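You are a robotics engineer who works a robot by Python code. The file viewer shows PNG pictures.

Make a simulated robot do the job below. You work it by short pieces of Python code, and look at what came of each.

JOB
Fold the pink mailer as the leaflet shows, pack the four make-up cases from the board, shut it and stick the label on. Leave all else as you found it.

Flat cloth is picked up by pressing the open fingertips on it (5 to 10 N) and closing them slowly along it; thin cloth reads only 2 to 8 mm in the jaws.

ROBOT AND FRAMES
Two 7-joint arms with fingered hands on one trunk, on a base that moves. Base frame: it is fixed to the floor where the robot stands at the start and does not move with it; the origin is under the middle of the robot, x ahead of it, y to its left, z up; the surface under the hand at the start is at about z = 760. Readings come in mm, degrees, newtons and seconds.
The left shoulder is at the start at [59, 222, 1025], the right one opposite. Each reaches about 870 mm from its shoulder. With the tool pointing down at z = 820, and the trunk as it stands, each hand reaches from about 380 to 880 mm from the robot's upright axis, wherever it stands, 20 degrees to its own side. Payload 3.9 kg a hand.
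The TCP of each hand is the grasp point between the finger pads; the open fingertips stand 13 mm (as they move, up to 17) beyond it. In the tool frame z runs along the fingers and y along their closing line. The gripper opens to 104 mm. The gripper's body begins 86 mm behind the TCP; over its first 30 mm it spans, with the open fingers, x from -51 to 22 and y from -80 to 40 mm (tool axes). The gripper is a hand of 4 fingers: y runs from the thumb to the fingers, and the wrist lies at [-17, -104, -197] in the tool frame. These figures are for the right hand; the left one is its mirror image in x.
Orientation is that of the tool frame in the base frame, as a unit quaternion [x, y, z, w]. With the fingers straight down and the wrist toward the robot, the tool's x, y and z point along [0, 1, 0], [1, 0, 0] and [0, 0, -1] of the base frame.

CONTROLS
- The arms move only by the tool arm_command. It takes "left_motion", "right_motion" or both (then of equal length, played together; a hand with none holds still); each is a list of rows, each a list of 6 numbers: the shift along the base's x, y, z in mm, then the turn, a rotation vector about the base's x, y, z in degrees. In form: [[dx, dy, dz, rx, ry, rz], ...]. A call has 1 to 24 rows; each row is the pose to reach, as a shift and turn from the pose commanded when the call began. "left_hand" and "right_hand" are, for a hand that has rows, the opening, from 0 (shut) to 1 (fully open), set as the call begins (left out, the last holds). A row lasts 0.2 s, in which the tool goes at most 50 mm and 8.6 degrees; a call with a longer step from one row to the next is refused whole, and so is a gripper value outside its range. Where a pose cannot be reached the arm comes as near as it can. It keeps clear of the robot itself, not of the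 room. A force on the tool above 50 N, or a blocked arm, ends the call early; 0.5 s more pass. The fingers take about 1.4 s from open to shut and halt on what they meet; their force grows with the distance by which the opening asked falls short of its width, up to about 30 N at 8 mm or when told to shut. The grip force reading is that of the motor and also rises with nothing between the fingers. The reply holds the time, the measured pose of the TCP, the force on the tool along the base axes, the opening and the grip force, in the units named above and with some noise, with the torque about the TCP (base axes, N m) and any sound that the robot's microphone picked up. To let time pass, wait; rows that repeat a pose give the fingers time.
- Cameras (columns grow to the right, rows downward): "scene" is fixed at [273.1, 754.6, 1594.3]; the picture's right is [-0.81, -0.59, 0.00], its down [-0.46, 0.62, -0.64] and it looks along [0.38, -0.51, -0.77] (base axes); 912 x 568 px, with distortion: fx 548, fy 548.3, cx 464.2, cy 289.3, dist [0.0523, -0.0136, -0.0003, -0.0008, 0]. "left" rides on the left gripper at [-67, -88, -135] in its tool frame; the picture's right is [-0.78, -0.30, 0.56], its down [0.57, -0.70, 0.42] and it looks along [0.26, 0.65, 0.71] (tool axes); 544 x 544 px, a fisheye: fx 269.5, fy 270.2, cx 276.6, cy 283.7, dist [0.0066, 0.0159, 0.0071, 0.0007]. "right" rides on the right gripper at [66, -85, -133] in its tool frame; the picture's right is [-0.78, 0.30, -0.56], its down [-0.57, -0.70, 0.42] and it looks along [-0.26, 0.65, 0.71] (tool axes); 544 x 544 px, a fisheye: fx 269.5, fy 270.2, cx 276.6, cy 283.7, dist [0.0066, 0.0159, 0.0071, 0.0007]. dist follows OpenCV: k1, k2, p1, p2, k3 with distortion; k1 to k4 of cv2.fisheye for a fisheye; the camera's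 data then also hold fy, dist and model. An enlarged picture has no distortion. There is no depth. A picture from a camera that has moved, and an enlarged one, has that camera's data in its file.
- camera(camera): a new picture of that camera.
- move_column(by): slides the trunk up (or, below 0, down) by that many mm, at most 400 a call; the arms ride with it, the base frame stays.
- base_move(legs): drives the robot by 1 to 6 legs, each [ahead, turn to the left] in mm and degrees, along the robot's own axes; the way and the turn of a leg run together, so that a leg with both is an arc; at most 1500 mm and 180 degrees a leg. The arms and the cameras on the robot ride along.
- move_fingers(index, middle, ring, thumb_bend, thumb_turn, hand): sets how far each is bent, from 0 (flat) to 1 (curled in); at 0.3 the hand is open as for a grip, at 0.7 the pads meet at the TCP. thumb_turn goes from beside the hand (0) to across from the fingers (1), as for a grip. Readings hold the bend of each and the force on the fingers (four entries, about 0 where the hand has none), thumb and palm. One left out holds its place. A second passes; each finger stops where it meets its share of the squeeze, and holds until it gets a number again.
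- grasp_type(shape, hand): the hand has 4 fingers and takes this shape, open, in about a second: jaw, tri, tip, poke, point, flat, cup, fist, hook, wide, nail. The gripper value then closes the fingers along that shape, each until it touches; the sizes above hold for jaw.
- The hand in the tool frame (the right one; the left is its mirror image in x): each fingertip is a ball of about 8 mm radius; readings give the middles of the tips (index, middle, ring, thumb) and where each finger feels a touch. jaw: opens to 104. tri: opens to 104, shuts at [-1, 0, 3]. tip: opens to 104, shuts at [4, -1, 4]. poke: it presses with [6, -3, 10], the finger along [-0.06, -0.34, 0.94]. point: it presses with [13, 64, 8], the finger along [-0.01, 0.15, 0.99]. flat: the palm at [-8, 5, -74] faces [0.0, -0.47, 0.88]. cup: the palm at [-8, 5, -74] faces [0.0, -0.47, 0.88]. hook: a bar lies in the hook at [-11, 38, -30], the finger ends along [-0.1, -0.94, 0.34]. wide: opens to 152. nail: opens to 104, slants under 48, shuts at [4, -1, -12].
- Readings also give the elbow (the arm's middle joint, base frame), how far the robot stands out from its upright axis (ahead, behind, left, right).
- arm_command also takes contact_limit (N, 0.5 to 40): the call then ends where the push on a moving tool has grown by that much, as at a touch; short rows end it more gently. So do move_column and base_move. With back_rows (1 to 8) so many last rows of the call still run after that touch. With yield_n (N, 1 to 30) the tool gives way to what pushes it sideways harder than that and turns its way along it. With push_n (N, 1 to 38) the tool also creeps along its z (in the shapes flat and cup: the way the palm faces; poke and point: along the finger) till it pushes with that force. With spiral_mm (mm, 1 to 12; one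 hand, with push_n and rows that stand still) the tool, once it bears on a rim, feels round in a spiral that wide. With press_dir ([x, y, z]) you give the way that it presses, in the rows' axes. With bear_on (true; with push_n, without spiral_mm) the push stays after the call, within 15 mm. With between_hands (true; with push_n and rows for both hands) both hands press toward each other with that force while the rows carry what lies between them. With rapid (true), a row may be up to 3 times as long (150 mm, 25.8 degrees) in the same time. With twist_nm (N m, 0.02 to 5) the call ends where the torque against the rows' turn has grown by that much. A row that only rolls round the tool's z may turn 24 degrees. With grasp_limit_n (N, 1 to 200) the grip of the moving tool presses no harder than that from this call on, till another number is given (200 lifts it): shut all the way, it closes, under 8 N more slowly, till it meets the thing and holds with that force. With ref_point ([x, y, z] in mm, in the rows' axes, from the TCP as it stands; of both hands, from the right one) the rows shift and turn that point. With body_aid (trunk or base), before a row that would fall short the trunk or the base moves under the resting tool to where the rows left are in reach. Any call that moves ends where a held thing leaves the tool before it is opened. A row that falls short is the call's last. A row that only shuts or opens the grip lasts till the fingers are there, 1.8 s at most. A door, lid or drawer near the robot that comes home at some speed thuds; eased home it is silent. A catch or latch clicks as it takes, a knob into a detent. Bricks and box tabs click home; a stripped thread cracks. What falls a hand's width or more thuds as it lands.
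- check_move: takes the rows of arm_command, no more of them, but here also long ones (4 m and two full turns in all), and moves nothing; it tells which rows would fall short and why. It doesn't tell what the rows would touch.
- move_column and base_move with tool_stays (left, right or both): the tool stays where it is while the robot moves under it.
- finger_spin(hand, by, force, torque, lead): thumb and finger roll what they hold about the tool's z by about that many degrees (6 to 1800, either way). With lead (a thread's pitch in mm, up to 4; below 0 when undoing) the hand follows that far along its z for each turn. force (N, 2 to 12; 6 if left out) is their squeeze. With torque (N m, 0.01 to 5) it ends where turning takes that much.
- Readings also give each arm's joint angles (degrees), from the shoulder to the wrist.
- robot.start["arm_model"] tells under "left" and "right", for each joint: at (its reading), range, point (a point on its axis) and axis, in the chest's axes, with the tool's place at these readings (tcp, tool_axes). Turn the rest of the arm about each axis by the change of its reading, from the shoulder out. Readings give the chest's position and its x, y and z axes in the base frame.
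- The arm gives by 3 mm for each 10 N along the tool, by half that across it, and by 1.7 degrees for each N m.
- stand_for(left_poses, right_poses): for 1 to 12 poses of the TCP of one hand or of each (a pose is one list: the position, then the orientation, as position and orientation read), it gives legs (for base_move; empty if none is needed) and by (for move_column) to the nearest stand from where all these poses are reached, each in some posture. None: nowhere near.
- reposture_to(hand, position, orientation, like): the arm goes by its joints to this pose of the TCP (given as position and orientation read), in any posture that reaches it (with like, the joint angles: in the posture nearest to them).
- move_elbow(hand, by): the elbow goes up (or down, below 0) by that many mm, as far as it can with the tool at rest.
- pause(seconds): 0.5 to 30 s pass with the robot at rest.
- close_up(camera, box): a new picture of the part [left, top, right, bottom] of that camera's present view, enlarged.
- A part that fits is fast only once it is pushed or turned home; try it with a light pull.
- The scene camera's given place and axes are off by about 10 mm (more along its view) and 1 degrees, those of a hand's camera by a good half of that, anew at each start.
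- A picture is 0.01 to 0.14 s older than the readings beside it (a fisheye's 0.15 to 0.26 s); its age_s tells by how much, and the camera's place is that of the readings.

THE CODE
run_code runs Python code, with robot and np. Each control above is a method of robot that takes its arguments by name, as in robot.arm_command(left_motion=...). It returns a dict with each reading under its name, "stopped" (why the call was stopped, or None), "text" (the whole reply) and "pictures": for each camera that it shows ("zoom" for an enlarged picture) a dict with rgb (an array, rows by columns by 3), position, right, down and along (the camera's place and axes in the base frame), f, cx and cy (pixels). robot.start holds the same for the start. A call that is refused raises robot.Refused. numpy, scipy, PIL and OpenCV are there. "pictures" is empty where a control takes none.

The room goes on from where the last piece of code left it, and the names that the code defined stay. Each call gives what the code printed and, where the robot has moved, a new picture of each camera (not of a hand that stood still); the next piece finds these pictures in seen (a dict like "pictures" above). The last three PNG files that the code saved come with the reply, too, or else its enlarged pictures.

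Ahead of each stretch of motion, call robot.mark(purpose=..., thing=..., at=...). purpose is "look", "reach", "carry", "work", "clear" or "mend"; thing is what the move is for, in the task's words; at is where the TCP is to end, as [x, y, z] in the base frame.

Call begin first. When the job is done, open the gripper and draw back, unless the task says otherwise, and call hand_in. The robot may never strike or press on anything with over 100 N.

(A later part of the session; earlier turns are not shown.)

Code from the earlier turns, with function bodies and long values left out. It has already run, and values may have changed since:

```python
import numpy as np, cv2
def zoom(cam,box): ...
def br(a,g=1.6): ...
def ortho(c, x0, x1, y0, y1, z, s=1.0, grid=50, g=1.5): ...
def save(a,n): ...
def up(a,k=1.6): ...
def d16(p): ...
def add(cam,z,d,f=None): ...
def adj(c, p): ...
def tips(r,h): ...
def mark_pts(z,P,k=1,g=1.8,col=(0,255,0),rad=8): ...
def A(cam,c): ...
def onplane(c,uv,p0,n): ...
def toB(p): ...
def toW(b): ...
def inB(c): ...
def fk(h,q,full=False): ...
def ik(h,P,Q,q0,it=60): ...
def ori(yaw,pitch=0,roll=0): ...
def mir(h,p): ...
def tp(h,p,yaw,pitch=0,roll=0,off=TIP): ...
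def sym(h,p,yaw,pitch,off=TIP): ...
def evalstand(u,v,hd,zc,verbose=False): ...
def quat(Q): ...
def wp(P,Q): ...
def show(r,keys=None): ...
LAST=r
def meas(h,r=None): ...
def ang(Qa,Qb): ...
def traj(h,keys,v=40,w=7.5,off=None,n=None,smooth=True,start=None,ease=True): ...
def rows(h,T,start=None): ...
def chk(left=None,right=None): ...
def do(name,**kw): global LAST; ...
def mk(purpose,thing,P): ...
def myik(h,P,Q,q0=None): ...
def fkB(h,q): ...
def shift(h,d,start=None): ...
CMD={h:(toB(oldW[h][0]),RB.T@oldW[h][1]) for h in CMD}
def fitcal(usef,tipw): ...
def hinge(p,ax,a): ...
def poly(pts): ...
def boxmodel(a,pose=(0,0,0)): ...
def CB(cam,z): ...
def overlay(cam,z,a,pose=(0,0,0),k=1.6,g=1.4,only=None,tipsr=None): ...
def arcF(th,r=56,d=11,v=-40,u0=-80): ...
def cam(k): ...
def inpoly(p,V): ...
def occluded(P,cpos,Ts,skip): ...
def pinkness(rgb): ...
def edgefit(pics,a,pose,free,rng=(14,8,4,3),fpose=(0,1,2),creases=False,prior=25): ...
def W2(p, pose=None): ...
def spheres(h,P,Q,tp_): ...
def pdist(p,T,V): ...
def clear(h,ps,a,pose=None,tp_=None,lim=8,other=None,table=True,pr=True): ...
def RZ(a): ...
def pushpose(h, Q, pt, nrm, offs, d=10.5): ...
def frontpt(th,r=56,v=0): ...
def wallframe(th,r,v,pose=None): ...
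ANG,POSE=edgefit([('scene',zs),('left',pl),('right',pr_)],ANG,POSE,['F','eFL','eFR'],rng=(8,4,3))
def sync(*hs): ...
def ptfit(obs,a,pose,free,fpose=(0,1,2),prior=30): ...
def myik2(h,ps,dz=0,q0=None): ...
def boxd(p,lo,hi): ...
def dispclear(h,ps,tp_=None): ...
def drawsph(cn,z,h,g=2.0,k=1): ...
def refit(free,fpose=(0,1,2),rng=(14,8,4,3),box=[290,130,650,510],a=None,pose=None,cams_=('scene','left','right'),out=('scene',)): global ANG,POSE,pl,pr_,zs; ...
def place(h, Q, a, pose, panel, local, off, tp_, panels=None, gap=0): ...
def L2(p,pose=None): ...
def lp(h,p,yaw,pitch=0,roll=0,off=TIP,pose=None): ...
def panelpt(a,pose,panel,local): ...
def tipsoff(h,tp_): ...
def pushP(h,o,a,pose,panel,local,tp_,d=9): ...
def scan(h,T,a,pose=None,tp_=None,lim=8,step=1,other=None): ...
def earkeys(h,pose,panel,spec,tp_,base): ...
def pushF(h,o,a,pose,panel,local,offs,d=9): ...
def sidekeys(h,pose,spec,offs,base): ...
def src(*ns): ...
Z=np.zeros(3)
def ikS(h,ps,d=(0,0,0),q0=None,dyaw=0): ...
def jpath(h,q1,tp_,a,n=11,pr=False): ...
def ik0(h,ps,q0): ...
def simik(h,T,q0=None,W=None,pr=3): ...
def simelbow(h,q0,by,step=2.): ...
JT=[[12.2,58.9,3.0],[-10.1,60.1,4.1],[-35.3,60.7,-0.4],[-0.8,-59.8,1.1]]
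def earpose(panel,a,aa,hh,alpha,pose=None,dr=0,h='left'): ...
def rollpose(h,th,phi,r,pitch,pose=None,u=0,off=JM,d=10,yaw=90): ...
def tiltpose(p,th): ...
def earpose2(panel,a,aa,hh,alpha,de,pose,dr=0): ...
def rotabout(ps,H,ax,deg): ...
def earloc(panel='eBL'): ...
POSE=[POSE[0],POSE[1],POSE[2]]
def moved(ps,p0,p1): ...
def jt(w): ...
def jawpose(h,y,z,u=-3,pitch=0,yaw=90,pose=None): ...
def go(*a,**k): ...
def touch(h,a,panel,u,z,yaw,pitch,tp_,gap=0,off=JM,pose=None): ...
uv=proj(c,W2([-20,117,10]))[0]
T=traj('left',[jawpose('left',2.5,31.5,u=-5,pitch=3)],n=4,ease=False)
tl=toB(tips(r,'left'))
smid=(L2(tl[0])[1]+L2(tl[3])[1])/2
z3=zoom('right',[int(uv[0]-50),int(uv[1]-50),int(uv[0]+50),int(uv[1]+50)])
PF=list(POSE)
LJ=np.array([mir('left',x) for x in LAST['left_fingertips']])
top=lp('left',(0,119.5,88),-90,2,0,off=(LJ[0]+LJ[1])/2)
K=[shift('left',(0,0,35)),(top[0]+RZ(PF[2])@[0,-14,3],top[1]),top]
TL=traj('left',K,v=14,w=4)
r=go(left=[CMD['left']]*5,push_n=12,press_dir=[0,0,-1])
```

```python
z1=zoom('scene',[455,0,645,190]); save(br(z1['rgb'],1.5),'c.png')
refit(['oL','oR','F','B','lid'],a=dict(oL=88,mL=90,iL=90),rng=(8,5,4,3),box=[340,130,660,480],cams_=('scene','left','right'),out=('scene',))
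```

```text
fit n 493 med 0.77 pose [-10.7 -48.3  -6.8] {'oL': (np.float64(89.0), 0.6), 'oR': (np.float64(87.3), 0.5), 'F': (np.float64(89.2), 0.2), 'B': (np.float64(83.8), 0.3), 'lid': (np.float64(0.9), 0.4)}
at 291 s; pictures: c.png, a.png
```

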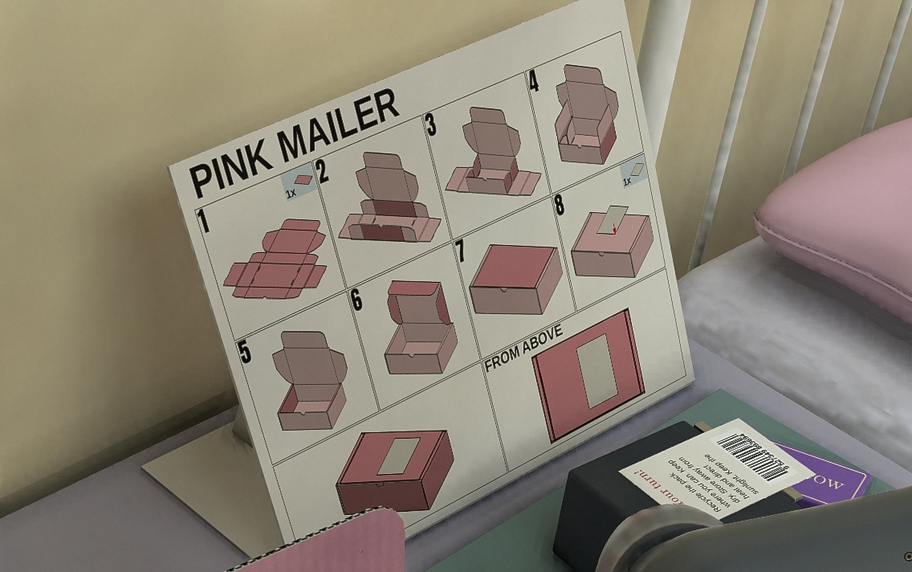

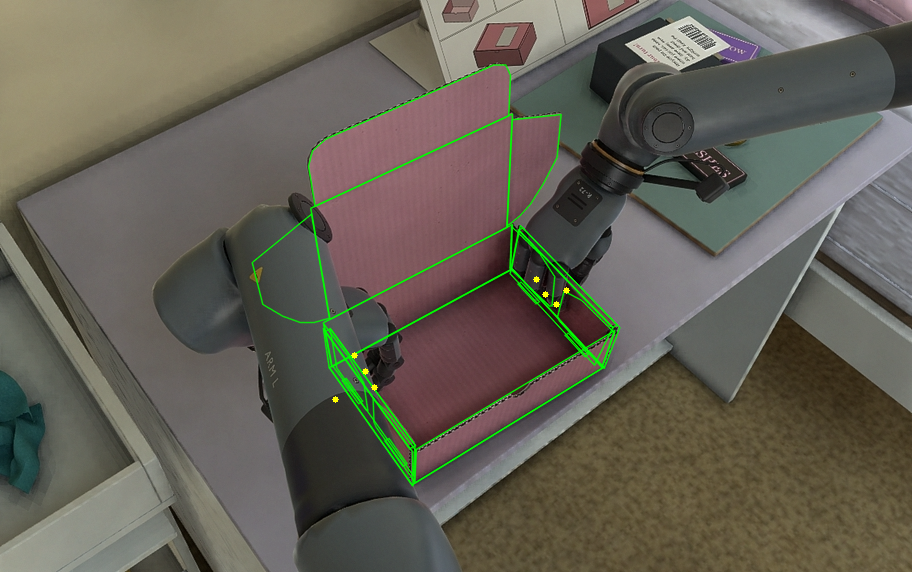

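```python
PF=list(POSE); ANG.update(B=85.5,lid=-1); A6=dict(ANG); sync('left')
LPIN=lp('left',(-8,0,17),-58,0,0,off=Z)
KL=[shift('left',(0,0,20)),lp('left',(-8,50,105),-76,0,0,off=Z),lp('left',(-8,8,70),-62,0,0,off=Z),LPIN]
TL=traj('left',KL,v=24,w=5); scan('left',TL,A6,tp_=[mir('left',x) for x in jt(0.7)],lim=8)
KRr=[shift('right',(0,0,48)),lp('right',(-5,-165,125),76,-10,0,off=Z),lp('right',(10,-225,122),64,-28,0,off=Z)]
TR=[CMD['right']]*2+traj('right',KRr,v=22,w=5); print('R'); scan('right',TR[3:],A6,tp_=jt(0.33),lim=8)
simik('left',TL,pr=20); simik('right',TR,pr=3)
mk('reach','base of the mailer (to hold it) and right dust flap',LPIN[0])
r=go(left=TL,right=TR,left_hand=0.7,right_hand=0.33)
r=do('grasp_type',hand='right',shape='point'); print(r['right_fingertips'])
r=go(left=[shift('left',(0,0,-4))]*4,push_n=20,press_dir=[0,0,-1],bear_on=True); print([L2(p) for p in toB(tips(r,'left'))],r['right_fingertips'])
```

```text
10 itip-base:3 mtip-base:3 itip-table:5 mtip-table:5 th10-base:6
R
0 th10-oR:7 th10-mR:8
    10 [22, 43, -42, 91, 65, -48, -30] e0
    2 [61, 28, -76, 73, 99, -48, -53] e0
    5 [62, 35, -75, 84, 97, -44, -42] e0
    8 [58, 47, -75, 98, 90, -33, -28] e0
    11 [50, 55, -72, 103, 91, -20, -29] e0
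    14 [37, 57, -59, 102, 107, -17, -48] e0
left tcpB [-17.8 -45.1  13. ] idx [ -9.4 -89.    9.4] F [-0.6  0.8  5.6] w 73.0 ff [0.1, 6.0, 0.0, 0.1, 0.1, 0.0] q [22, 42, -42, 91, 64, -48, -30]
right tcpB [ -29.4 -271.4  121.9] idx [ -23.2 -246.5  130.1] F [-0.2  0.9 -0.4] w 35.1 ff [0.0, 0.1, 0.0, 0.1, 0.1, 0.1] q [38, 58, -60, 103, 106, -16, -48]
t 294.4 stopped None chest [-67.2, 342.7, 1260.2] ["left joints allow a turn about the tool's z of: [100.0, -130.0]", "right joints allow a turn about the tool's z of: [0.0, -170.0]"]
[[12.8, 66.9, -3.3], [-11.1, -8.6, -51.1], [-30.0, -10.6, -57.2], [19.7, 31.9, -25.8]]
left tcpB [-16.5 -47.3  13.7] idx [ -8.1 -91.1  10.4] F [-3.6  2.8 19.8] w 72.9 ff [2.8, 11.7, 0.0, 0.0, 5.5, 0.1] q [22, 42, -42, 90, 64, -48, -31]
right tcpB [ -29.2 -271.3  124.8] idx [  -9.8 -217.5  153.8] F [ 0.5  0.3 -1. ] w 0.0 ff [0.0, 0.0, 0.1, 0.1, 0.0, 0.1] q [38, 58, -60, 103, 106, -16, -48]
t 297.0 stopped None chest [-70.8, 344.9, 1260.5] ["left joints allow a turn about the tool's z of: [90.0, -130.0]"]
[array([  7.6, -42.2,  10.4]), array([ 26.6, -30.9,   9.7]), array([ 45.2, -20. ,  13.9]), array([-29.7,  39. ,  10.8])] [[12.9, 62.8, 0.4], [-10.9, -6.9, -55.9], [-30.3, -10.3, -61.7], [19.3, 30.2, -26.6]]
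at 297 s; pictures: scene, right, left
```

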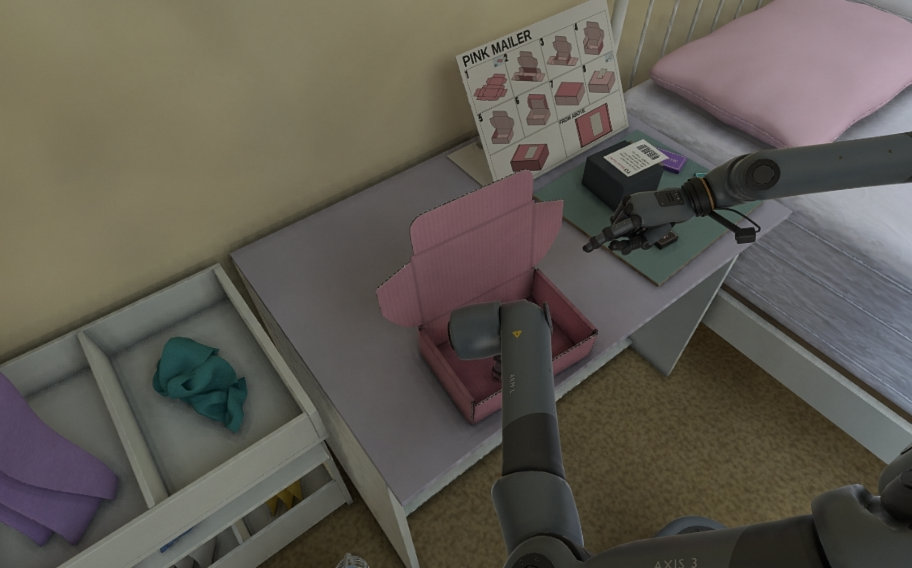

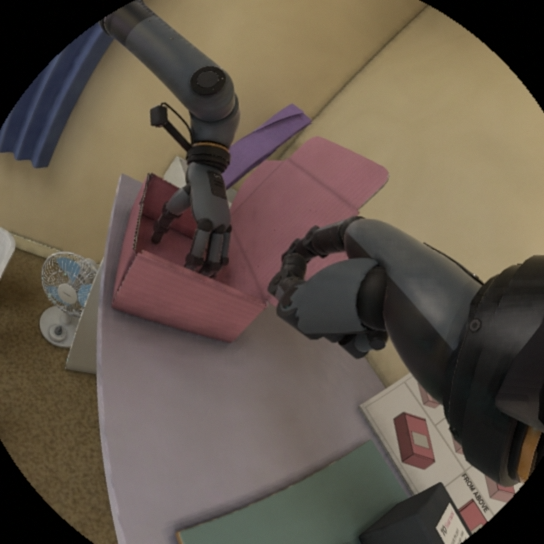

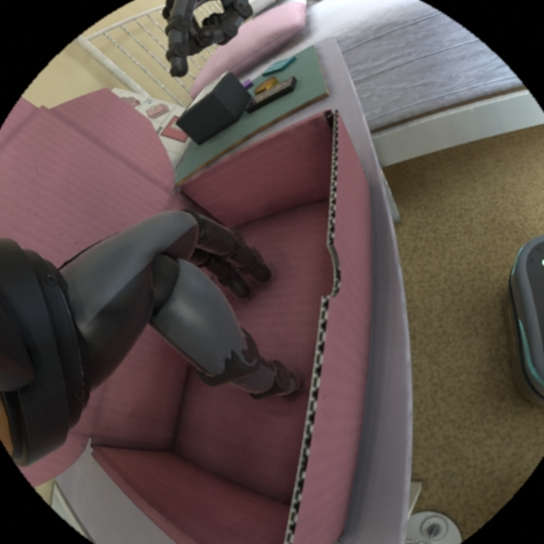

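```python
refit(['B','lid'],rng=(8,5,4,3),box=[340,130,660,480],cams_=('scene','left','right'),out=('scene',)); PF=list(POSE); A6=dict(ANG); sync('right')
PT_=[[12.9,62.8,0.4],[-10.9,-6.9,-55.9],[-30.3,-10.3,-61.7],[19.3,30.2,-26.6]]; PI=np.array(PT_[0])
def flapkeys(h,spec,pose,base,pr=True,other=None):
    n='dL' if h=='left' else 'dR'; s=1 if h=='left' else -1; tp_=[mir(h,x) for x in PT_]; K=[]; S=[]
    for de,B_,lam,l,d,yw,pi,gap in spec:
        a=dict(base); a.update({n:de,'B':B_,'lid':lam}); Q=ori(-s*yw+pose[2],pi,0)
        ps,nm=place(h,Q,a,pose,n,(153.5+l,s*(112.5+d)),PI,tp_,gap=gap); K.append(ps); S.append(a)
        if pr: print(de,nm,L2(ps[0]+ps[1]@mir(h,PI),pose),end=''); clear(h,ps,a,pose,tp_=tp_,lim=8,other=other)
    return K,S
B0=A6['B']; l0=A6['lid']
SPD=[(0,B0,l0,68,50,66,-34,10),(0,B0,l0,68,50,66,-34,0),(10,91,7,68,50,65,-34,0),(21,91.5,13,68,50,63,-33,0),(45,91,7,70,51,58,-30,0),(70,88,3,72,52,52,-26,0),(95,B0,-1,74,52,45,-22,0),(120,B0,-5,75,52,38,-20,0),(140,B0-1,-8,76,52,32,-18,0),(157,B0-1,-10,76,52,26,-16,0)]
oth=spheres('left',*meas('left'),LAST['left_fingertips'])
KD,SD=flapkeys('right',SPD,PF,A6,other=oth)
KA=[lp('right',(85,-205,142),65,-32,0,off=PI),KD[0]]
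T=traj('right',KA,v=22)+traj('right',KD[1:],start=KD[0],v=8); o=simik('right',T,pr=4); scan('right',traj('right',KA,v=12),A6,tp_=PT_,lim=9)
```

```text
fit n 548 med 0.84 pose [ -9.7 -48.2  -6.6] {'B': (np.float64(84.6), 0.3), 'lid': (np.float64(-0.0), 0.4)}
0 imp [ 123.6 -162.5  137.5]   
0 idip [ 112.7 -162.5  138.5]   idip-dR:-0 imp-dR:3
10 idip [  73.8 -164.1  141. ]   idip-dR:-0 itip-dR:4 imp-dR:6
21 itip [  52.7 -162.8  136.7]   itip-dR:0 idp-dR:1 imp-dR:7
45 itip [  40.3 -155.6  138.3]   itip-dR:0 idp-dR:3
70 itip [  35.9 -139.7  144.2]   itip-dR:-0 idp-dR:4
95 itip [  42.7 -117.9  152.1]   itip-dR:0 idp-dR:6
120 itip [ 51.1 -95.2 155.5]   itip-dR:0 idp-dR:8
140 itip [ 67.6 -78.8 156.3]   itip-dR:-0
157 itip [ 81.2 -68.5 153.8]   itip-dR:-0
    3 [34, 45, -43, 80, 120, -36, -73] e0
    7 [42, 32, -40, 61, 121, -42, -81] e0
    11 [37, 37, -42, 72, 120, -36, -76] e0
    15 [33, 43, -46, 84, 119, -29, -71] e0
    19 [40, 54, -65, 98, 109, -8, -49] e0
    23 [80, 53, -109, 105, 146, 20, -53] e0
    27 [96, 41, -121, 104, 164, 30, -51] e14
    31 [117, 11, -142, 101, 164, 40, -17] e56
    35 [129, -15, -147, 96, 164, 38, 10] e154
at 297 s; pictures: a.png
```

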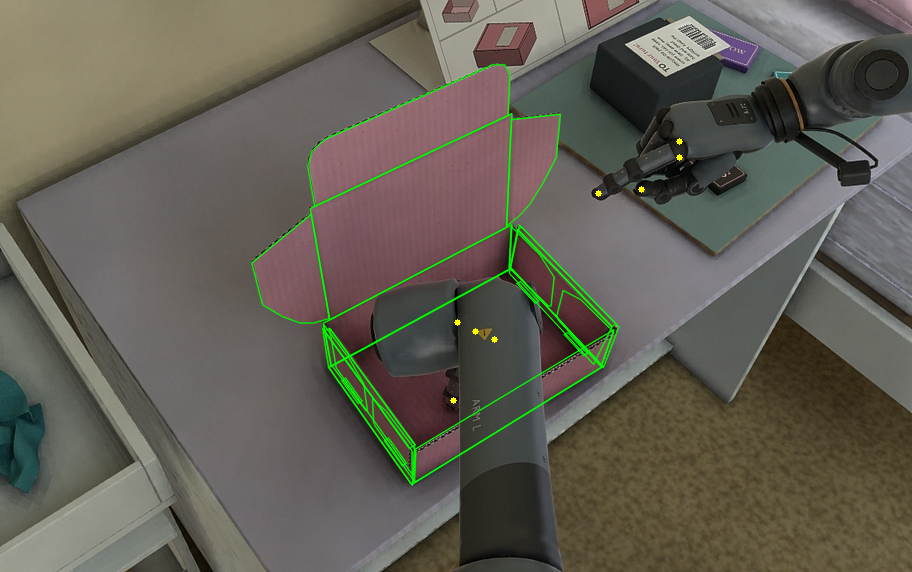

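```python
for YP in ([(66,-34),(66,-34),(66,-32),(66,-28),(64,-20),(61,-12),(57,-6),(52,-2),(47,0),(42,2)],
           [(66,-34),(66,-34),(66,-32),(66,-29),(66,-23),(64,-18),(62,-14),(58,-11),(54,-9),(50,-8)]):
    SP=[s[:5]+yp+s[7:] for s,yp in zip(SPD,YP)]
    KD,SD=flapkeys('right',SP,PF,A6,other=oth)
    T=traj('right',[KA[0],KD[0]],v=22)+traj('right',KD[1:],start=KD[0],v=8); o=simik('right',T,pr=4)
```

```text
0 imp [ 123.6 -162.5  137.5]   
0 idip [ 112.7 -162.5  138.5]   idip-dR:-0 imp-dR:3
10 idip [  73.3 -164.   140.9]   idip-dR:-0 itip-dR:3 imp-dR:5
21 itip [  52.3 -162.6  136.5]   itip-dR:-0 idp-dR:1 imp-dR:7
45 itip [  40.3 -155.6  138.3]   itip-dR:0 idp-dR:3
70 itip [  35.9 -139.7  144.2]   itip-dR:-0 idp-dR:4
95 itip [  42.7 -117.9  152.1]   itip-dR:0 idp-dR:5
120 itip [ 51.1 -95.2 155.5]   itip-dR:0 idp-dR:6
140 itip [ 67.6 -78.8 156.3]   itip-dR:-0 idp-dR:6
157 itip [ 81.2 -68.5 153.8]   itip-dR:-0 idp-dR:6
    3 [34, 45, -43, 80, 120, -36, -73] e0
    7 [42, 32, -40, 61, 121, -42, -81] e0
    11 [38, 38, -43, 73, 120, -37, -75] e0
    15 [36, 45, -49, 84, 116, -30, -66] e0
    19 [49, 55, -71, 99, 94, -17, -30] e0
    23 [52, 53, -73, 103, 63, -28, 6] e0
    27 [55, 47, -72, 102, 55, -39, 19] e0
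    31 [58, 40, -72, 97, 50, -47, 29] e0
    34 [60, 35, -73, 93, 48, -51, 35] e0
0 imp [ 123.6 -162.5  137.5]   
0 idip [ 112.7 -162.5  138.5]   idip-dR:-0 imp-dR:3
10 idip [  73.3 -164.   140.9]   idip-dR:-0 itip-dR:3 imp-dR:5
21 itip [  52.7 -162.8  136.7]   itip-dR:0 idp-dR:1 imp-dR:7
45 itip [  39.9 -155.3  138.2]   itip-dR:-0 idp-dR:3
70 itip [  35.9 -139.7  144.2]   itip-dR:-0 idp-dR:5
95 itip [  42.7 -117.9  152.1]   itip-dR:0 idp-dR:6
120 itip [ 51.1 -95.2 155.5]   itip-dR:0 idp-dR:7
140 itip [ 67.6 -78.8 156.3]   itip-dR:-0 idp-dR:7
157 itip [ 81.2 -68.5 153.8]   itip-dR:-0 idp-dR:8
    3 [34, 45, -43, 80, 120, -36, -73] e0
    7 [42, 32, -40, 61, 121, -42, -81] e0
    11 [38, 38, -43, 72, 120, -37, -75] e0
    15 [36, 45, -48, 84, 117, -31, -67] e0
    19 [45, 53, -65, 96, 103, -21, -43] e0
    23 [52, 53, -74, 101, 73, -20, -6] e0
    27 [52, 48, -72, 100, 58, -29, 10] e0
    31 [53, 41, -70, 96, 49, -36, 20] e0
    33 [53, 38, -70, 93, 46, -38, 25] e0
at 297 s; pictures: none, as the robot has not moved
```

```python
YP=[(66,-34),(66,-34),(67,-32),(67,-28),(66,-20),(63,-13),(59,-8),(54,-4),(49,-2),(44,0)]
SPD=[s[:5]+yp+s[7:] for s,yp in zip(SPD,YP)]
KD,SD=flapkeys('right',SPD,PF,A6,pr=False)
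KA=[lp('right',(85,-208,142),65,-32,0,off=PI),lp('right',(121,-185,139),66,-34,0,off=PI),KD[0]]
T1=traj('right',KA,v=22); scan('right',T1,A6,tp_=PT_,lim=7)
T2=traj('right',KD[1:5],start=KD[0],v=7,w=3)
mk('reach','right dust flap of the lid',KD[0][0]); r=go(right=T1,quiet=True); print(r['right_finger forces'])
mk('work','right dust flap of the lid',KD[-1][0]); r=go(right=T2)
refit(['B','lid','dR'],a=dict(B=91,lid=7,dR=45),rng=(16,10,6,4,3),box=[340,130,660,480],cams_=('scene','left','right'),out=('scene','left')); print(L2(toB(tips(r,'right'))[0]))
```

```text
[0.1, 0.0, 0.0, 0.1, 0.0, 0.1]
left tcpB [-15.3 -47.4  12.6] idx [ -8.4 -86.    8.5] F [-0.   0.9 19. ] w 64.7 ff [10.7, 0.8, 0.0, 0.0, 7.6, 0.1] q [22, 42, -42, 90, 64, -48, -31]
right tcpB [  -4.7 -267.4  113.8] idx [  14.9 -210.1  135. ] F [ 2.7 -1.7 -0.1] w 0.0 ff [2.2, 0.1, 0.0, 0.0, 0.1, 0.0] q [47, 54, -68, 96, 99, -21, -37]
t 303.2 stopped None chest [-68.5, 343.0, 1260.3] ["right joints allow a turn about the tool's z of: [0.0, -160.0]"]
fit n 583 med 0.72 pose [-10.1 -48.5  -6.8] {'B': (np.float64(85.9), 0.3), 'lid': (np.float64(8.8), 0.3), 'dR': (np.float64(44.4), 0.4)}
[  43.8 -157.6  135. ]
at 303 s; pictures: scene, right, left, a.png, b.png
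```

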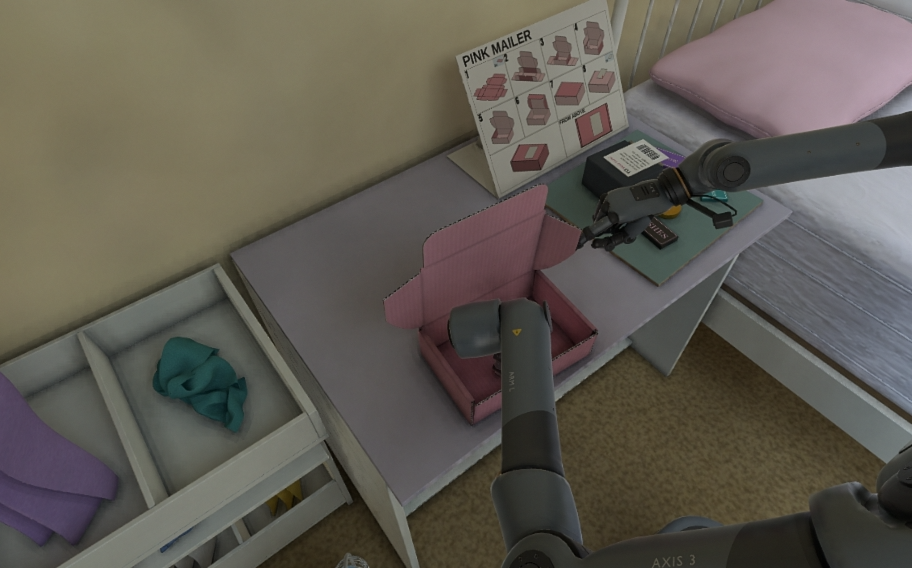

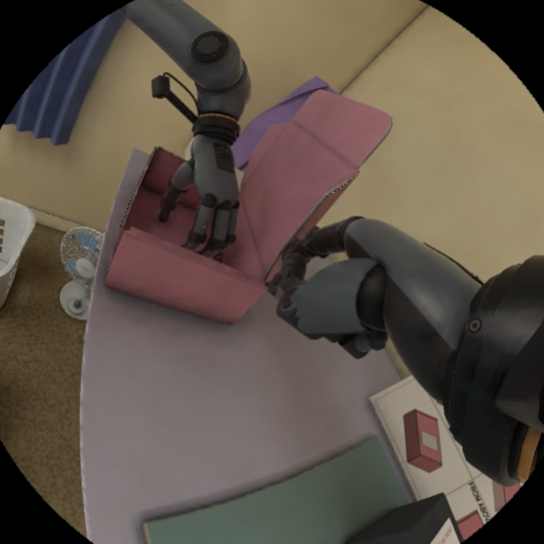

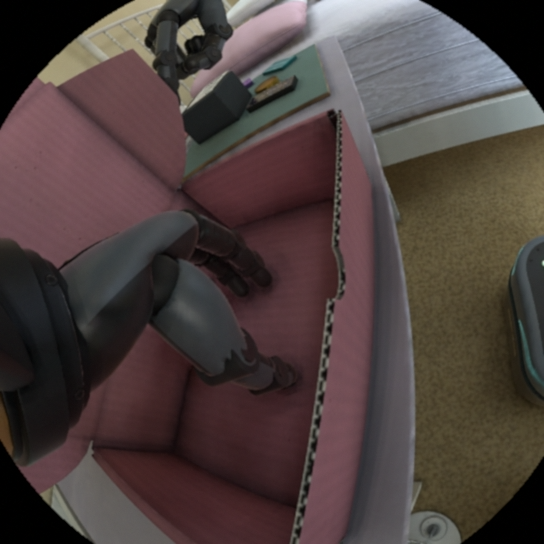

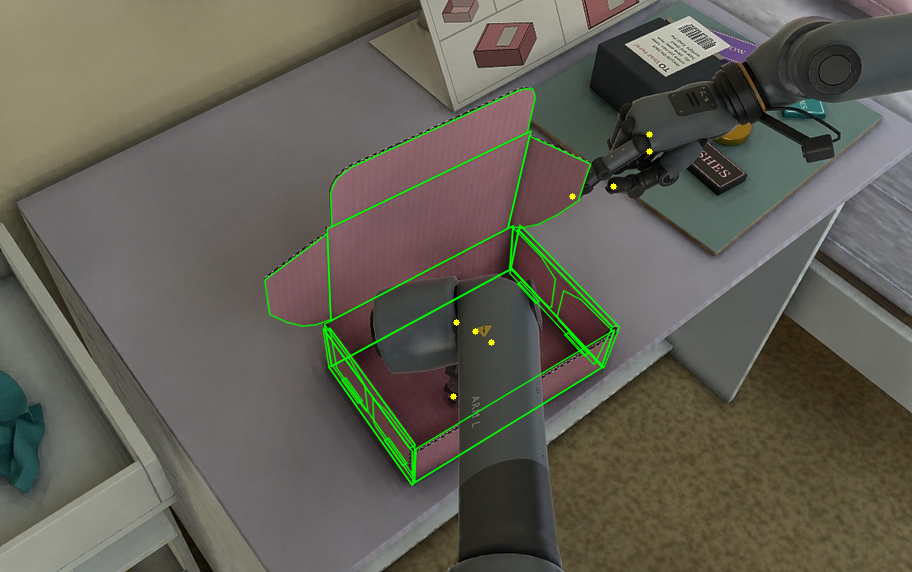

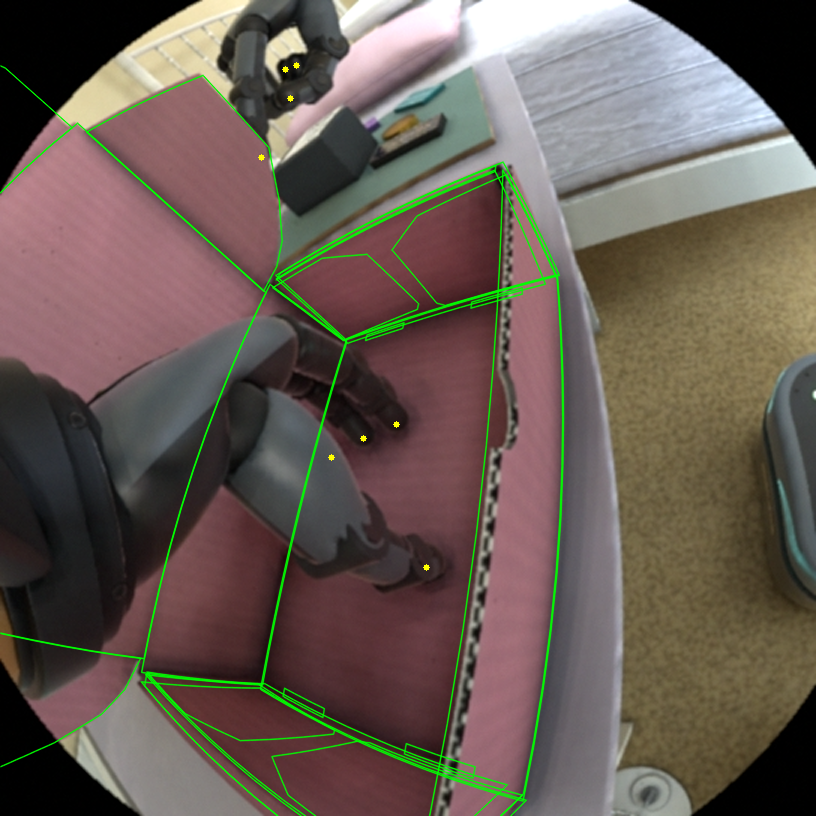

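```python
PF=list(POSE)
SP2=[(70,86,4,70,51,63,-13,0),(95,85.5,0,72,51,59,-8,0),(120,85,-4,74,51,54,-4,0),(140,85,-7,75,51,49,-2,0),(158,84.5,-9,75,51,44,0,0)]
KD2,SD2=flapkeys('right',SP2,PF,A6,pr=False)
T=traj('right',KD2,v=9,w=3)
r=go(right=T)
refit(['B','lid','dR'],a=dict(B=85,lid=-8,dR=155),rng=(14,8,5,4,3),box=[340,130,660,480],cams_=('scene','left','right'),out=('scene','left')); print(L2(toB(tips(r,'right'))[0]))
```

```text
left tcpB [-15.3 -47.3  12.6] idx [ -7.9 -86.9   9. ] F [ 0.7  0.2 19.6] w 65.4 ff [10.9, 0.7, 0.0, 0.1, 8.8, 0.1] q [22, 42, -42, 90, 64, -48, -31]
right tcpB [  18.4 -176.8  149.5] idx [  60.8 -128.7  149.4] F [-1.5 -1.7 -0.8] w 0.0 ff [1.7, 0.1, 0.0, 0.1, 0.1, 0.0] q [59, 37, -75, 94, 47, -47, 36]
t 306.5 stopped None chest [-70.2, 344.4, 1259.8] ["right joints allow a turn about the tool's z of: [130.0, -80.0]"]
fit n 541 med 0.74 pose [ -9.9 -47.9  -6.8] {'B': (np.float64(83.7), 0.4), 'lid': (np.float64(-4.4), 0.5), 'dR': (np.float64(165.8), 0.4)}
[ 79.7 -71.8 149.4]
at 306 s; pictures: scene, right, a.png, b.png
```

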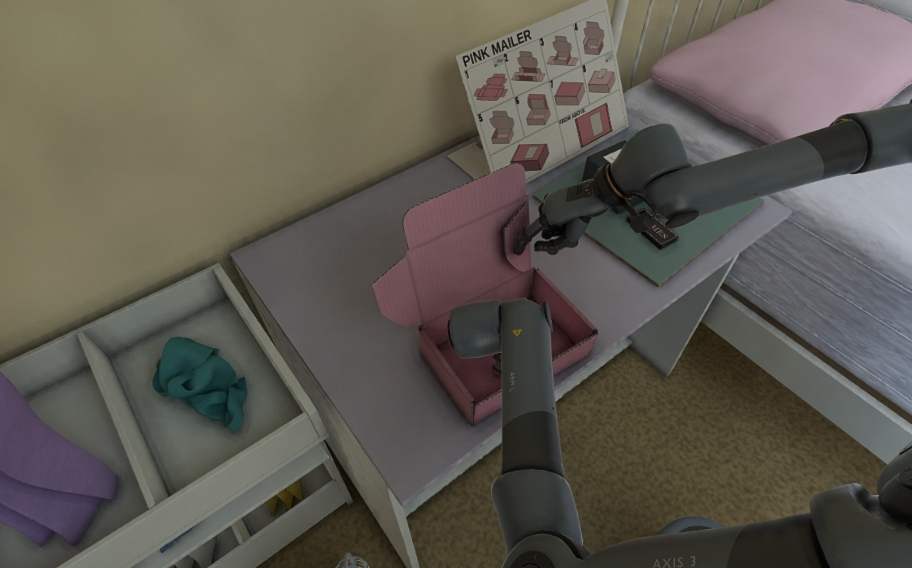

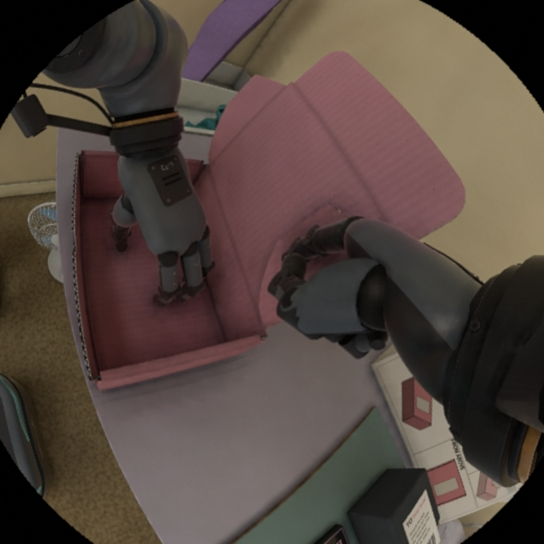

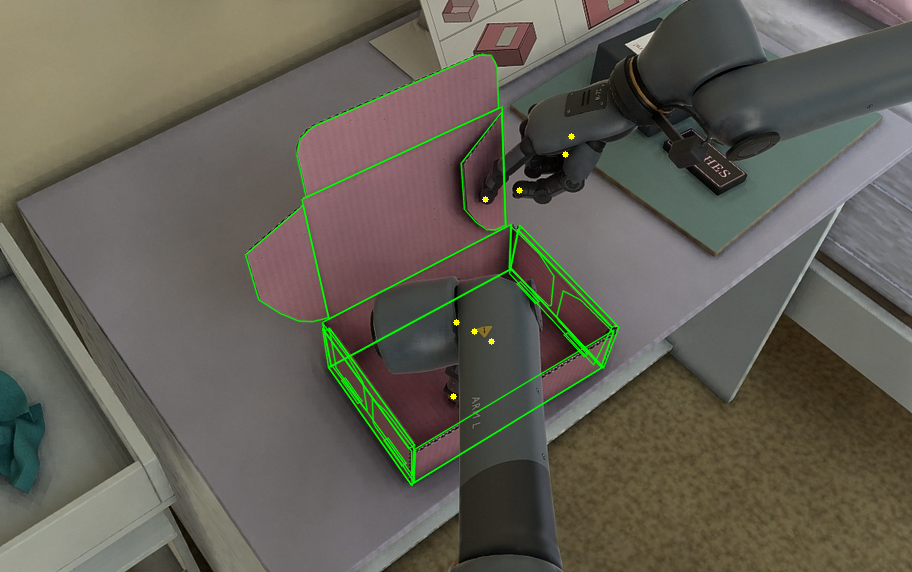

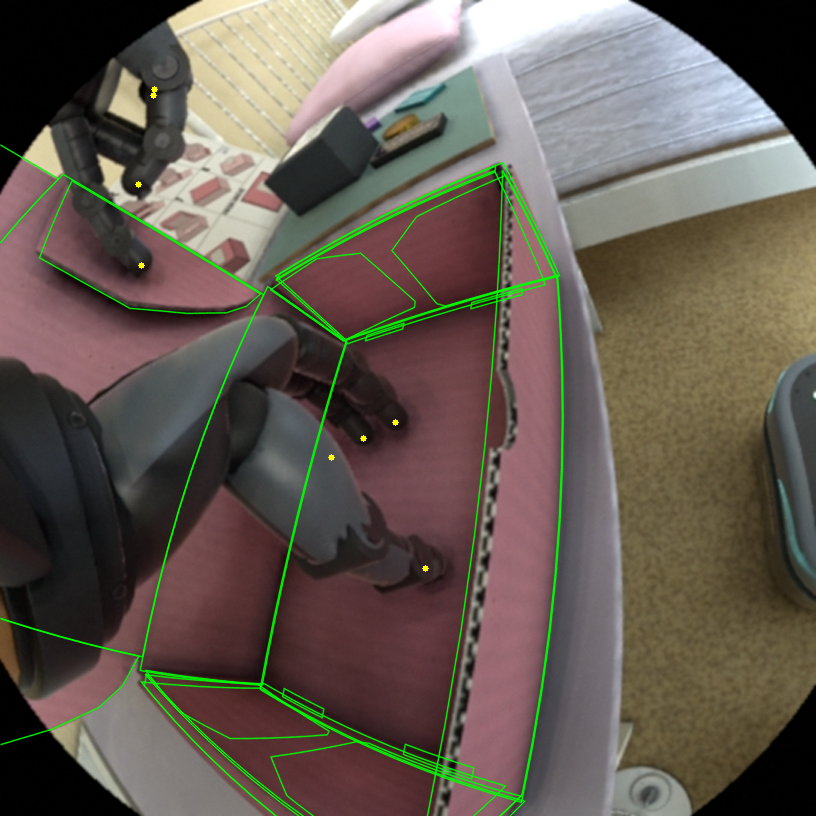

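```python
PF=list(POSE); A6.update(B=85,lid=0,dR=85)
SP3=[(135,85,-3,75,52,48,-1,0),(108,85,-1,75,55,52,-2,0),(88,85,0,75,62,54,-2,0)]
K3,_=flapkeys('right',SP3,PF,A6,pr=False); K3+=[lp('right',(2,-125,152),55,0,0,off=PI)]
TR=traj('right',K3,v=14,w=3)
mk('clear','right dust flap of the lid',K3[-1][0]); r=go(right=TR,quiet=True)
sync('left')
KL=[shift('left',(0,0,60)),lp('left',(-8,70,125),-62,-8,0,off=Z),lp('left',(5,215,125),-64,-28,0,off=Z)]
TL=traj('left',KL,v=30,w=5); scan('left',TL[1:],A6,lim=8,other=lambda i:spheres('right',*CMD['right'],PT_)); simik('left',TL,pr=4)
mk('reach','left dust flap of the lid',KL[-1][0]); r=go(left=TL,left_hand=0.4); sync('left')
r=do('grasp_type',hand='left',shape='point'); r=do('grasp_type',hand='right',shape='jaw'); show(r)
refit(['B','lid','dR'],a=dict(B=85,lid=0,dR=85),rng=(14,8,5,4,3),box=[340,130,660,480],cams_=('scene','left','right'),out=('scene',))
```

```text
3 [21, 51, -33, 102, 75, -54, -32] e0
    7 [14, 54, -14, 88, 105, -61, -66] e0
    10 [20, 51, -6, 64, 116, -76, -86] e0
left tcpB [-17.8 -46.3  20.6] idx [-20.6 -60.2  19.3] F [ 0.3 -0.3  0. ] w 24.5 ff [0.0, 0.1, 0.0, 0.0, 0.0, 0.0] q [22, 43, -41, 93, 64, -49, -29]
right tcpB [ -50.2 -228.3  148.4] idx [ -17.5 -173.2  148. ] F [-1.6 -0.4  0.1] w 0.0 ff [0.1, 0.0, 0.0, 0.0, 0.0, 0.0] q [56, 54, -76, 112, 52, -42, 26]
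t 310.1 stopped stopped in row 3 (left hand): the held thing left the tool; the commanded pose is now the measured one chest [-66.6, 342.9, 1260.4] ["left joints allow a turn about the tool's z of: [150.0, -130.0]", 'stopped in row 3 (left hand): the held thing left the tool; the commanded pose is now the measured one']
left tcpB [-18.3 -45.7  20.4] idx [  -3.3 -108.3   20.4] F [-0.1 -0.3 -0.3] w 0.0 ff [0.1, 0.0, 0.0, 0.0, 0.0, 0.1] q [22, 43, -41, 92, 64, -49, -29]
right tcpB [ -51.3 -228.1  148.2] idx [ -20.  -176.5  145.5] F [-0.4 -0.6 -0.8] w 91.4 ff [0.0, 0.1, 0.0, 0.0, 0.0, 0.0] q [55, 54, -76, 112, 52, -42, 26]
t 312.9 stopped None chest [-67.7, 343.3, 1260.3] []
fit n 567 med 0.72 pose [-10.2 -48.4  -6.7] {'B': (np.float64(84.9), 0.3), 'lid': (np.float64(-1.5), 0.4), 'dR': (np.float64(85.6), 0.4)}
at 314 s; pictures: scene, right, left, a.png
```

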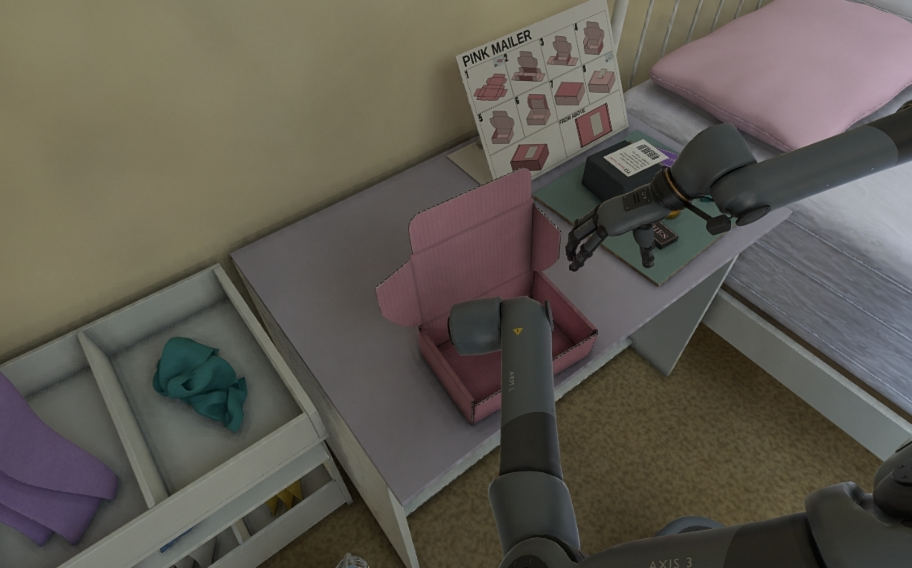

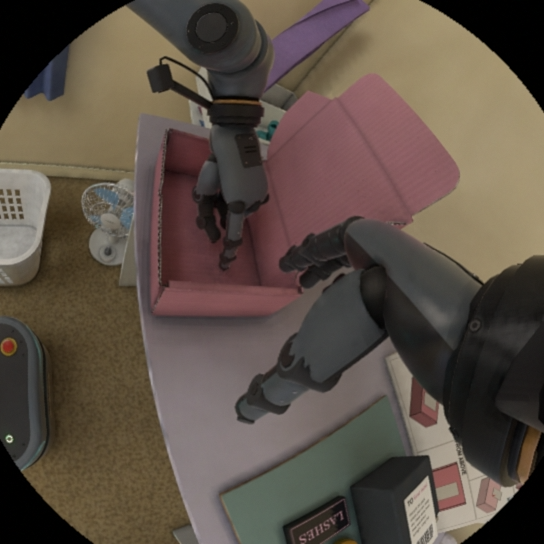

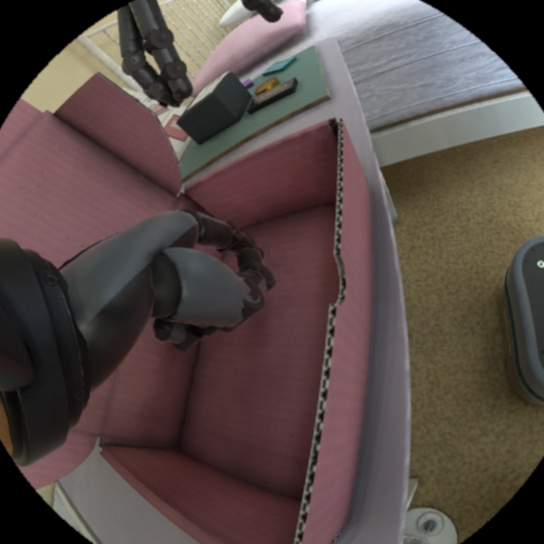

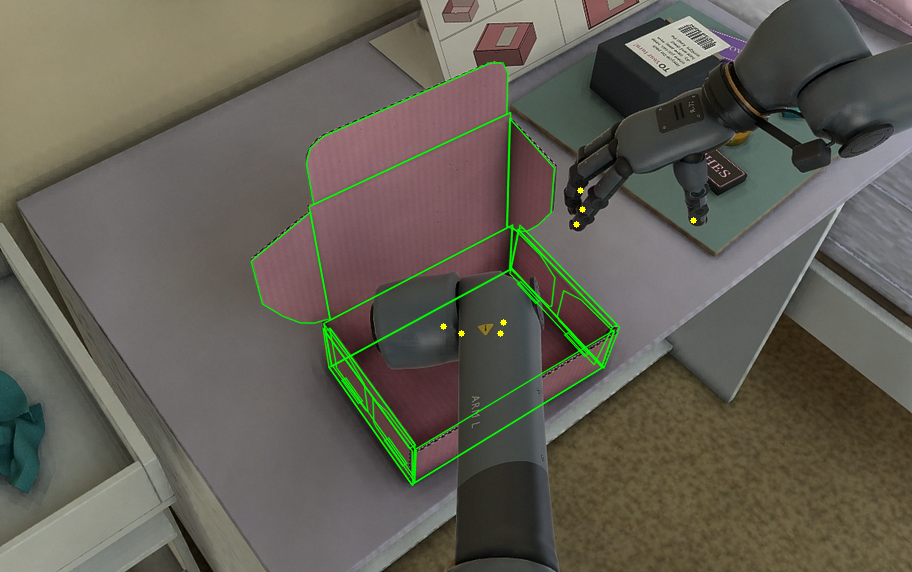

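```python
PF=list(POSE); A6=dict(ANG); sync(); PTL=[mir('left',x) for x in PT_]
SPDL=[(0,85,-1,68,50,62,-34,10),(0,85,-1,68,50,62,-34,0),(10,86,9,68,50,62,-32,0),(21,86,15,68,50,62,-28,0),(45,86,9,70,51,60,-20,0),(70,86,4,70,51,57,-13,0),(95,85.5,0,72,51,54,-8,0),(120,85,-3,74,51,50,-4,0),(140,84.5,-4,75,51,46,-2,0),(161,84,-5,75,51,42,0,0)]
RPIN=lp('right',(-8,0,17),58,0,0,off=Z)
KD,SD=flapkeys('left',SPDL,PF,A6,other=spheres('right',*RPIN,jt(0.7)))
KL=[shift('left',(-3,5,70)),lp('left',(5,40,140),-59,-10,0,off=PI),lp('left',(45,180,145),-61,-26,0,off=PI),lp('left',(100,205,140),-62,-33,0,off=PI),lp('left',(121,185,139),-62,-34,0,off=PI),KD[0]]
TL=traj('left',KL,v=30,w=5); print('L'); scan('left',TL,A6,tp_=PTL,lim=8,other=lambda i:spheres('right',*CMD['right'],JT)); simik('left',TL+traj('left',KD[1:],start=KD[0],v=8),pr=4)
KRp=[lp('right',(-35,-110,135),56,0,0,off=Z),lp('right',(-14,-20,90),58,0,0,off=Z),lp('right',(-8,0,50),58,0,0,off=Z),RPIN]
TR=[CMD['right']]*4+traj('right',KRp,v=26,w=5); print('R',len(TL),len(TR)); scan('right',TR,A6,tp_=jt(0.8),lim=8,other=lambda i:spheres('left',*TL[min(i,len(TL)-1)],PTL)); o=simik('right',TR,pr=8)
```

```text
0 imp [126.3 162.5 136.9]   
0 idip [114.4 162.5 138.2]   idip-dL:-0 imp-dL:2
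10 idip [ 85.3 164.3 141.1]   idip-dL:-0 imp-dL:5 itip-dL:5
21 idip [ 63.7 162.8 137.9]   idip-dL:-0 itip-dL:0 imp-dL:5
45 itip [ 50.1 155.6 140. ]   itip-dL:-0 idp-dL:2
70 itip [ 40.5 138.9 142.8]   itip-dL:-0 idp-dL:3
95 itip [ 39.9 117.5 148.6]   itip-dL:-0 idp-dL:4
120 itip [ 48.3  95.2 152.8]   itip-dL:-0 idp-dL:5
140 itip [ 59.5  79.9 153.3]   itip-dL:-0 idp-dL:6
161 itip [ 76.4  67.5 151.2]   itip-dL:0 idp-dL:6
L
    3 [20, 52, -33, 105, 71, -54, -27] e0
    7 [11, 57, -14, 93, 101, -58, -60] e0
    11 [33, 47, -7, 42, 112, -81, -93] e1
    15 [61, 38, 9, 2, 90, -89, -112] e59
    19 [44, 36, 15, 25, 89, -88, -100] e89
    23 [34, 36, 13, 42, 89, -87, -92] e0
    27 [20, 35, 11, 72, 82, -82, -72] e0
    31 [15, 35, 7, 87, 73, -80, -57] e0
    35 [15, 34, 2, 95, 65, -79, -44] e0
    39 [17, 32, -3, 97, 55, -78, -32] e0
    41 [18, 31, -5, 96, 52, -77, -29] e0
R 16 15
4 mdip-dR:8
5 rdip-dR:-6 rmp-dR:-2 rtip-dR:-1 rpip-dR:-0
14 itip-base:3 mtip-base:3 itip-table:5 mtip-table:5 th10-base:6
    7 [57, 39, -78, 104, 44, -45, 32] e0
    14 [57, 11, -85, 66, 46, -32, 25] e0
at 314 s; pictures: none, as the robot has not moved
```

```python
sc=cam('scene'); save(sc['rgb'],'a.png')
zs=zoom('scene',[340,130,660,480]); save(overlay('scene',zs,ANG,POSE,k=1,tipsr=LAST),'b.png')
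pr_=cam('right'); save(up(br(pr_['rgb']),1.5) if True else None,'c.png')
show(LAST)
```

```text
left tcpB [-18.3 -45.7  20.4] idx [  -3.3 -108.3   20.4] F [-0.1 -0.3 -0.3] w 0.0 ff [0.1, 0.0, 0.0, 0.0, 0.0, 0.1] q [22, 43, -41, 92, 64, -49, -29]
right tcpB [ -51.3 -228.1  148.2] idx [ -20.  -176.5  145.5] F [-0.4 -0.6 -0.8] w 91.4 ff [0.0, 0.1, 0.0, 0.0, 0.0, 0.0] q [55, 54, -76, 112, 52, -42, 26]
t 312.9 stopped None chest [-67.7, 343.3, 1260.3] []
at 318 s; pictures: a.png, b.png, c.png
```

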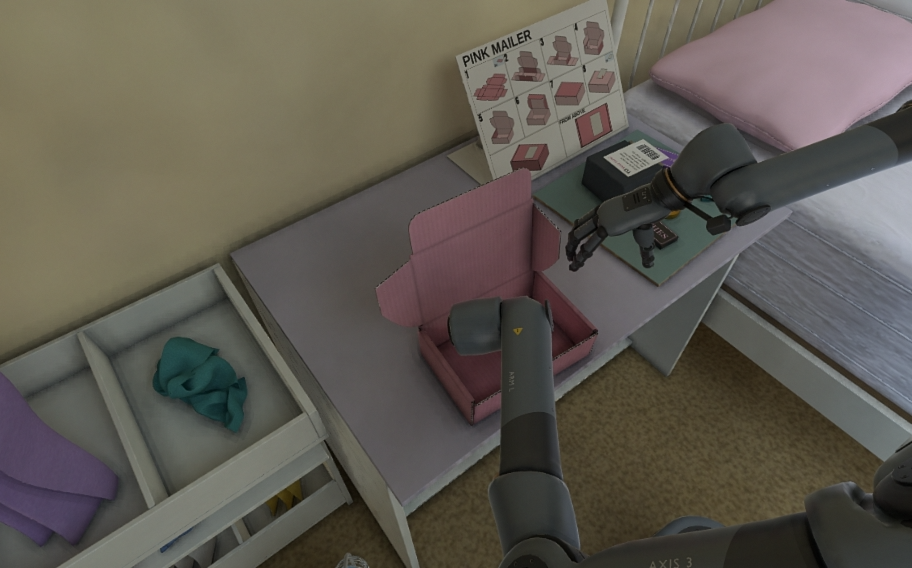

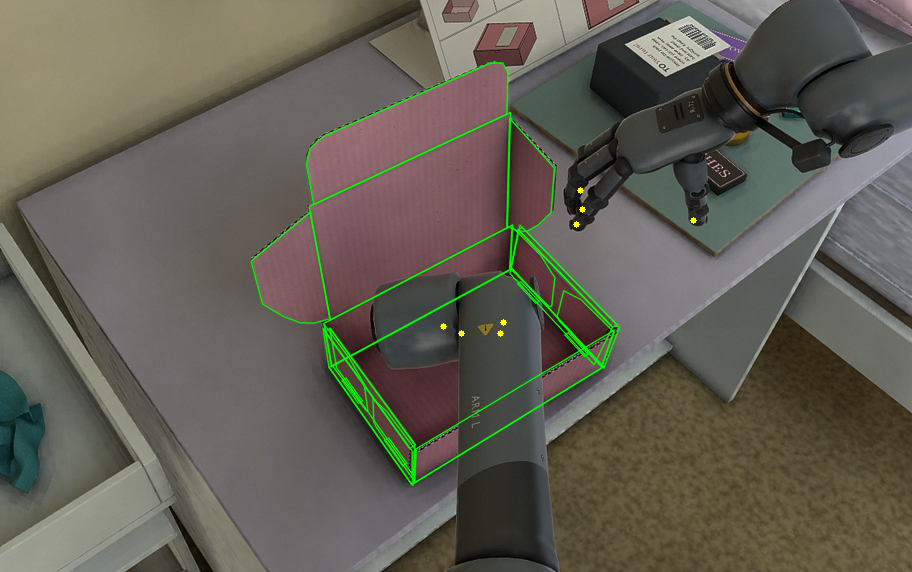

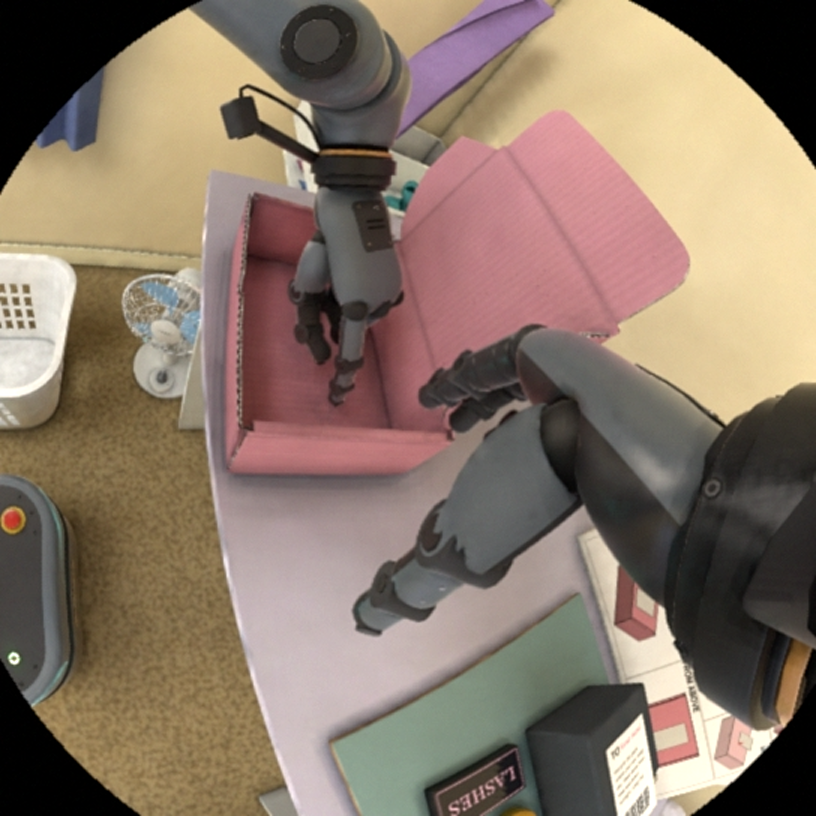

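```python
z1=zoom('scene',[470,75,625,180]); save(br(z1['rgb']),'a.png')
z2=zoom('scene',[455,0,625,110]); save(br(z2['rgb']),'b.png')
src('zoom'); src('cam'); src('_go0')
```

```text
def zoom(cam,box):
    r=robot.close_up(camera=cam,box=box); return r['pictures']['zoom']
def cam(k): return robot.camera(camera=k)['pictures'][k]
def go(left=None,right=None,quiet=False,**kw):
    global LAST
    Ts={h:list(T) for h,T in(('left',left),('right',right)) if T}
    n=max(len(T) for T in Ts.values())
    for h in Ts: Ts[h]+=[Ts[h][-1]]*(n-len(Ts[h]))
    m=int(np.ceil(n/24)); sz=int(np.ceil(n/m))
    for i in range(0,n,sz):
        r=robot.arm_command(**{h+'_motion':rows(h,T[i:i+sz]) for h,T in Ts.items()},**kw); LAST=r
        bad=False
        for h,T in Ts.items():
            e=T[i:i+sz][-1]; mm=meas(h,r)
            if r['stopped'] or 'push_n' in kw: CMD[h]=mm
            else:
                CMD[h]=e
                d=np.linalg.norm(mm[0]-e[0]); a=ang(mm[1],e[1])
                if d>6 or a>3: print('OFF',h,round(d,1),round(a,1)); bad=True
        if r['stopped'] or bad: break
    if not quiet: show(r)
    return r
at 320 s; pictures: a.png, b.png
```

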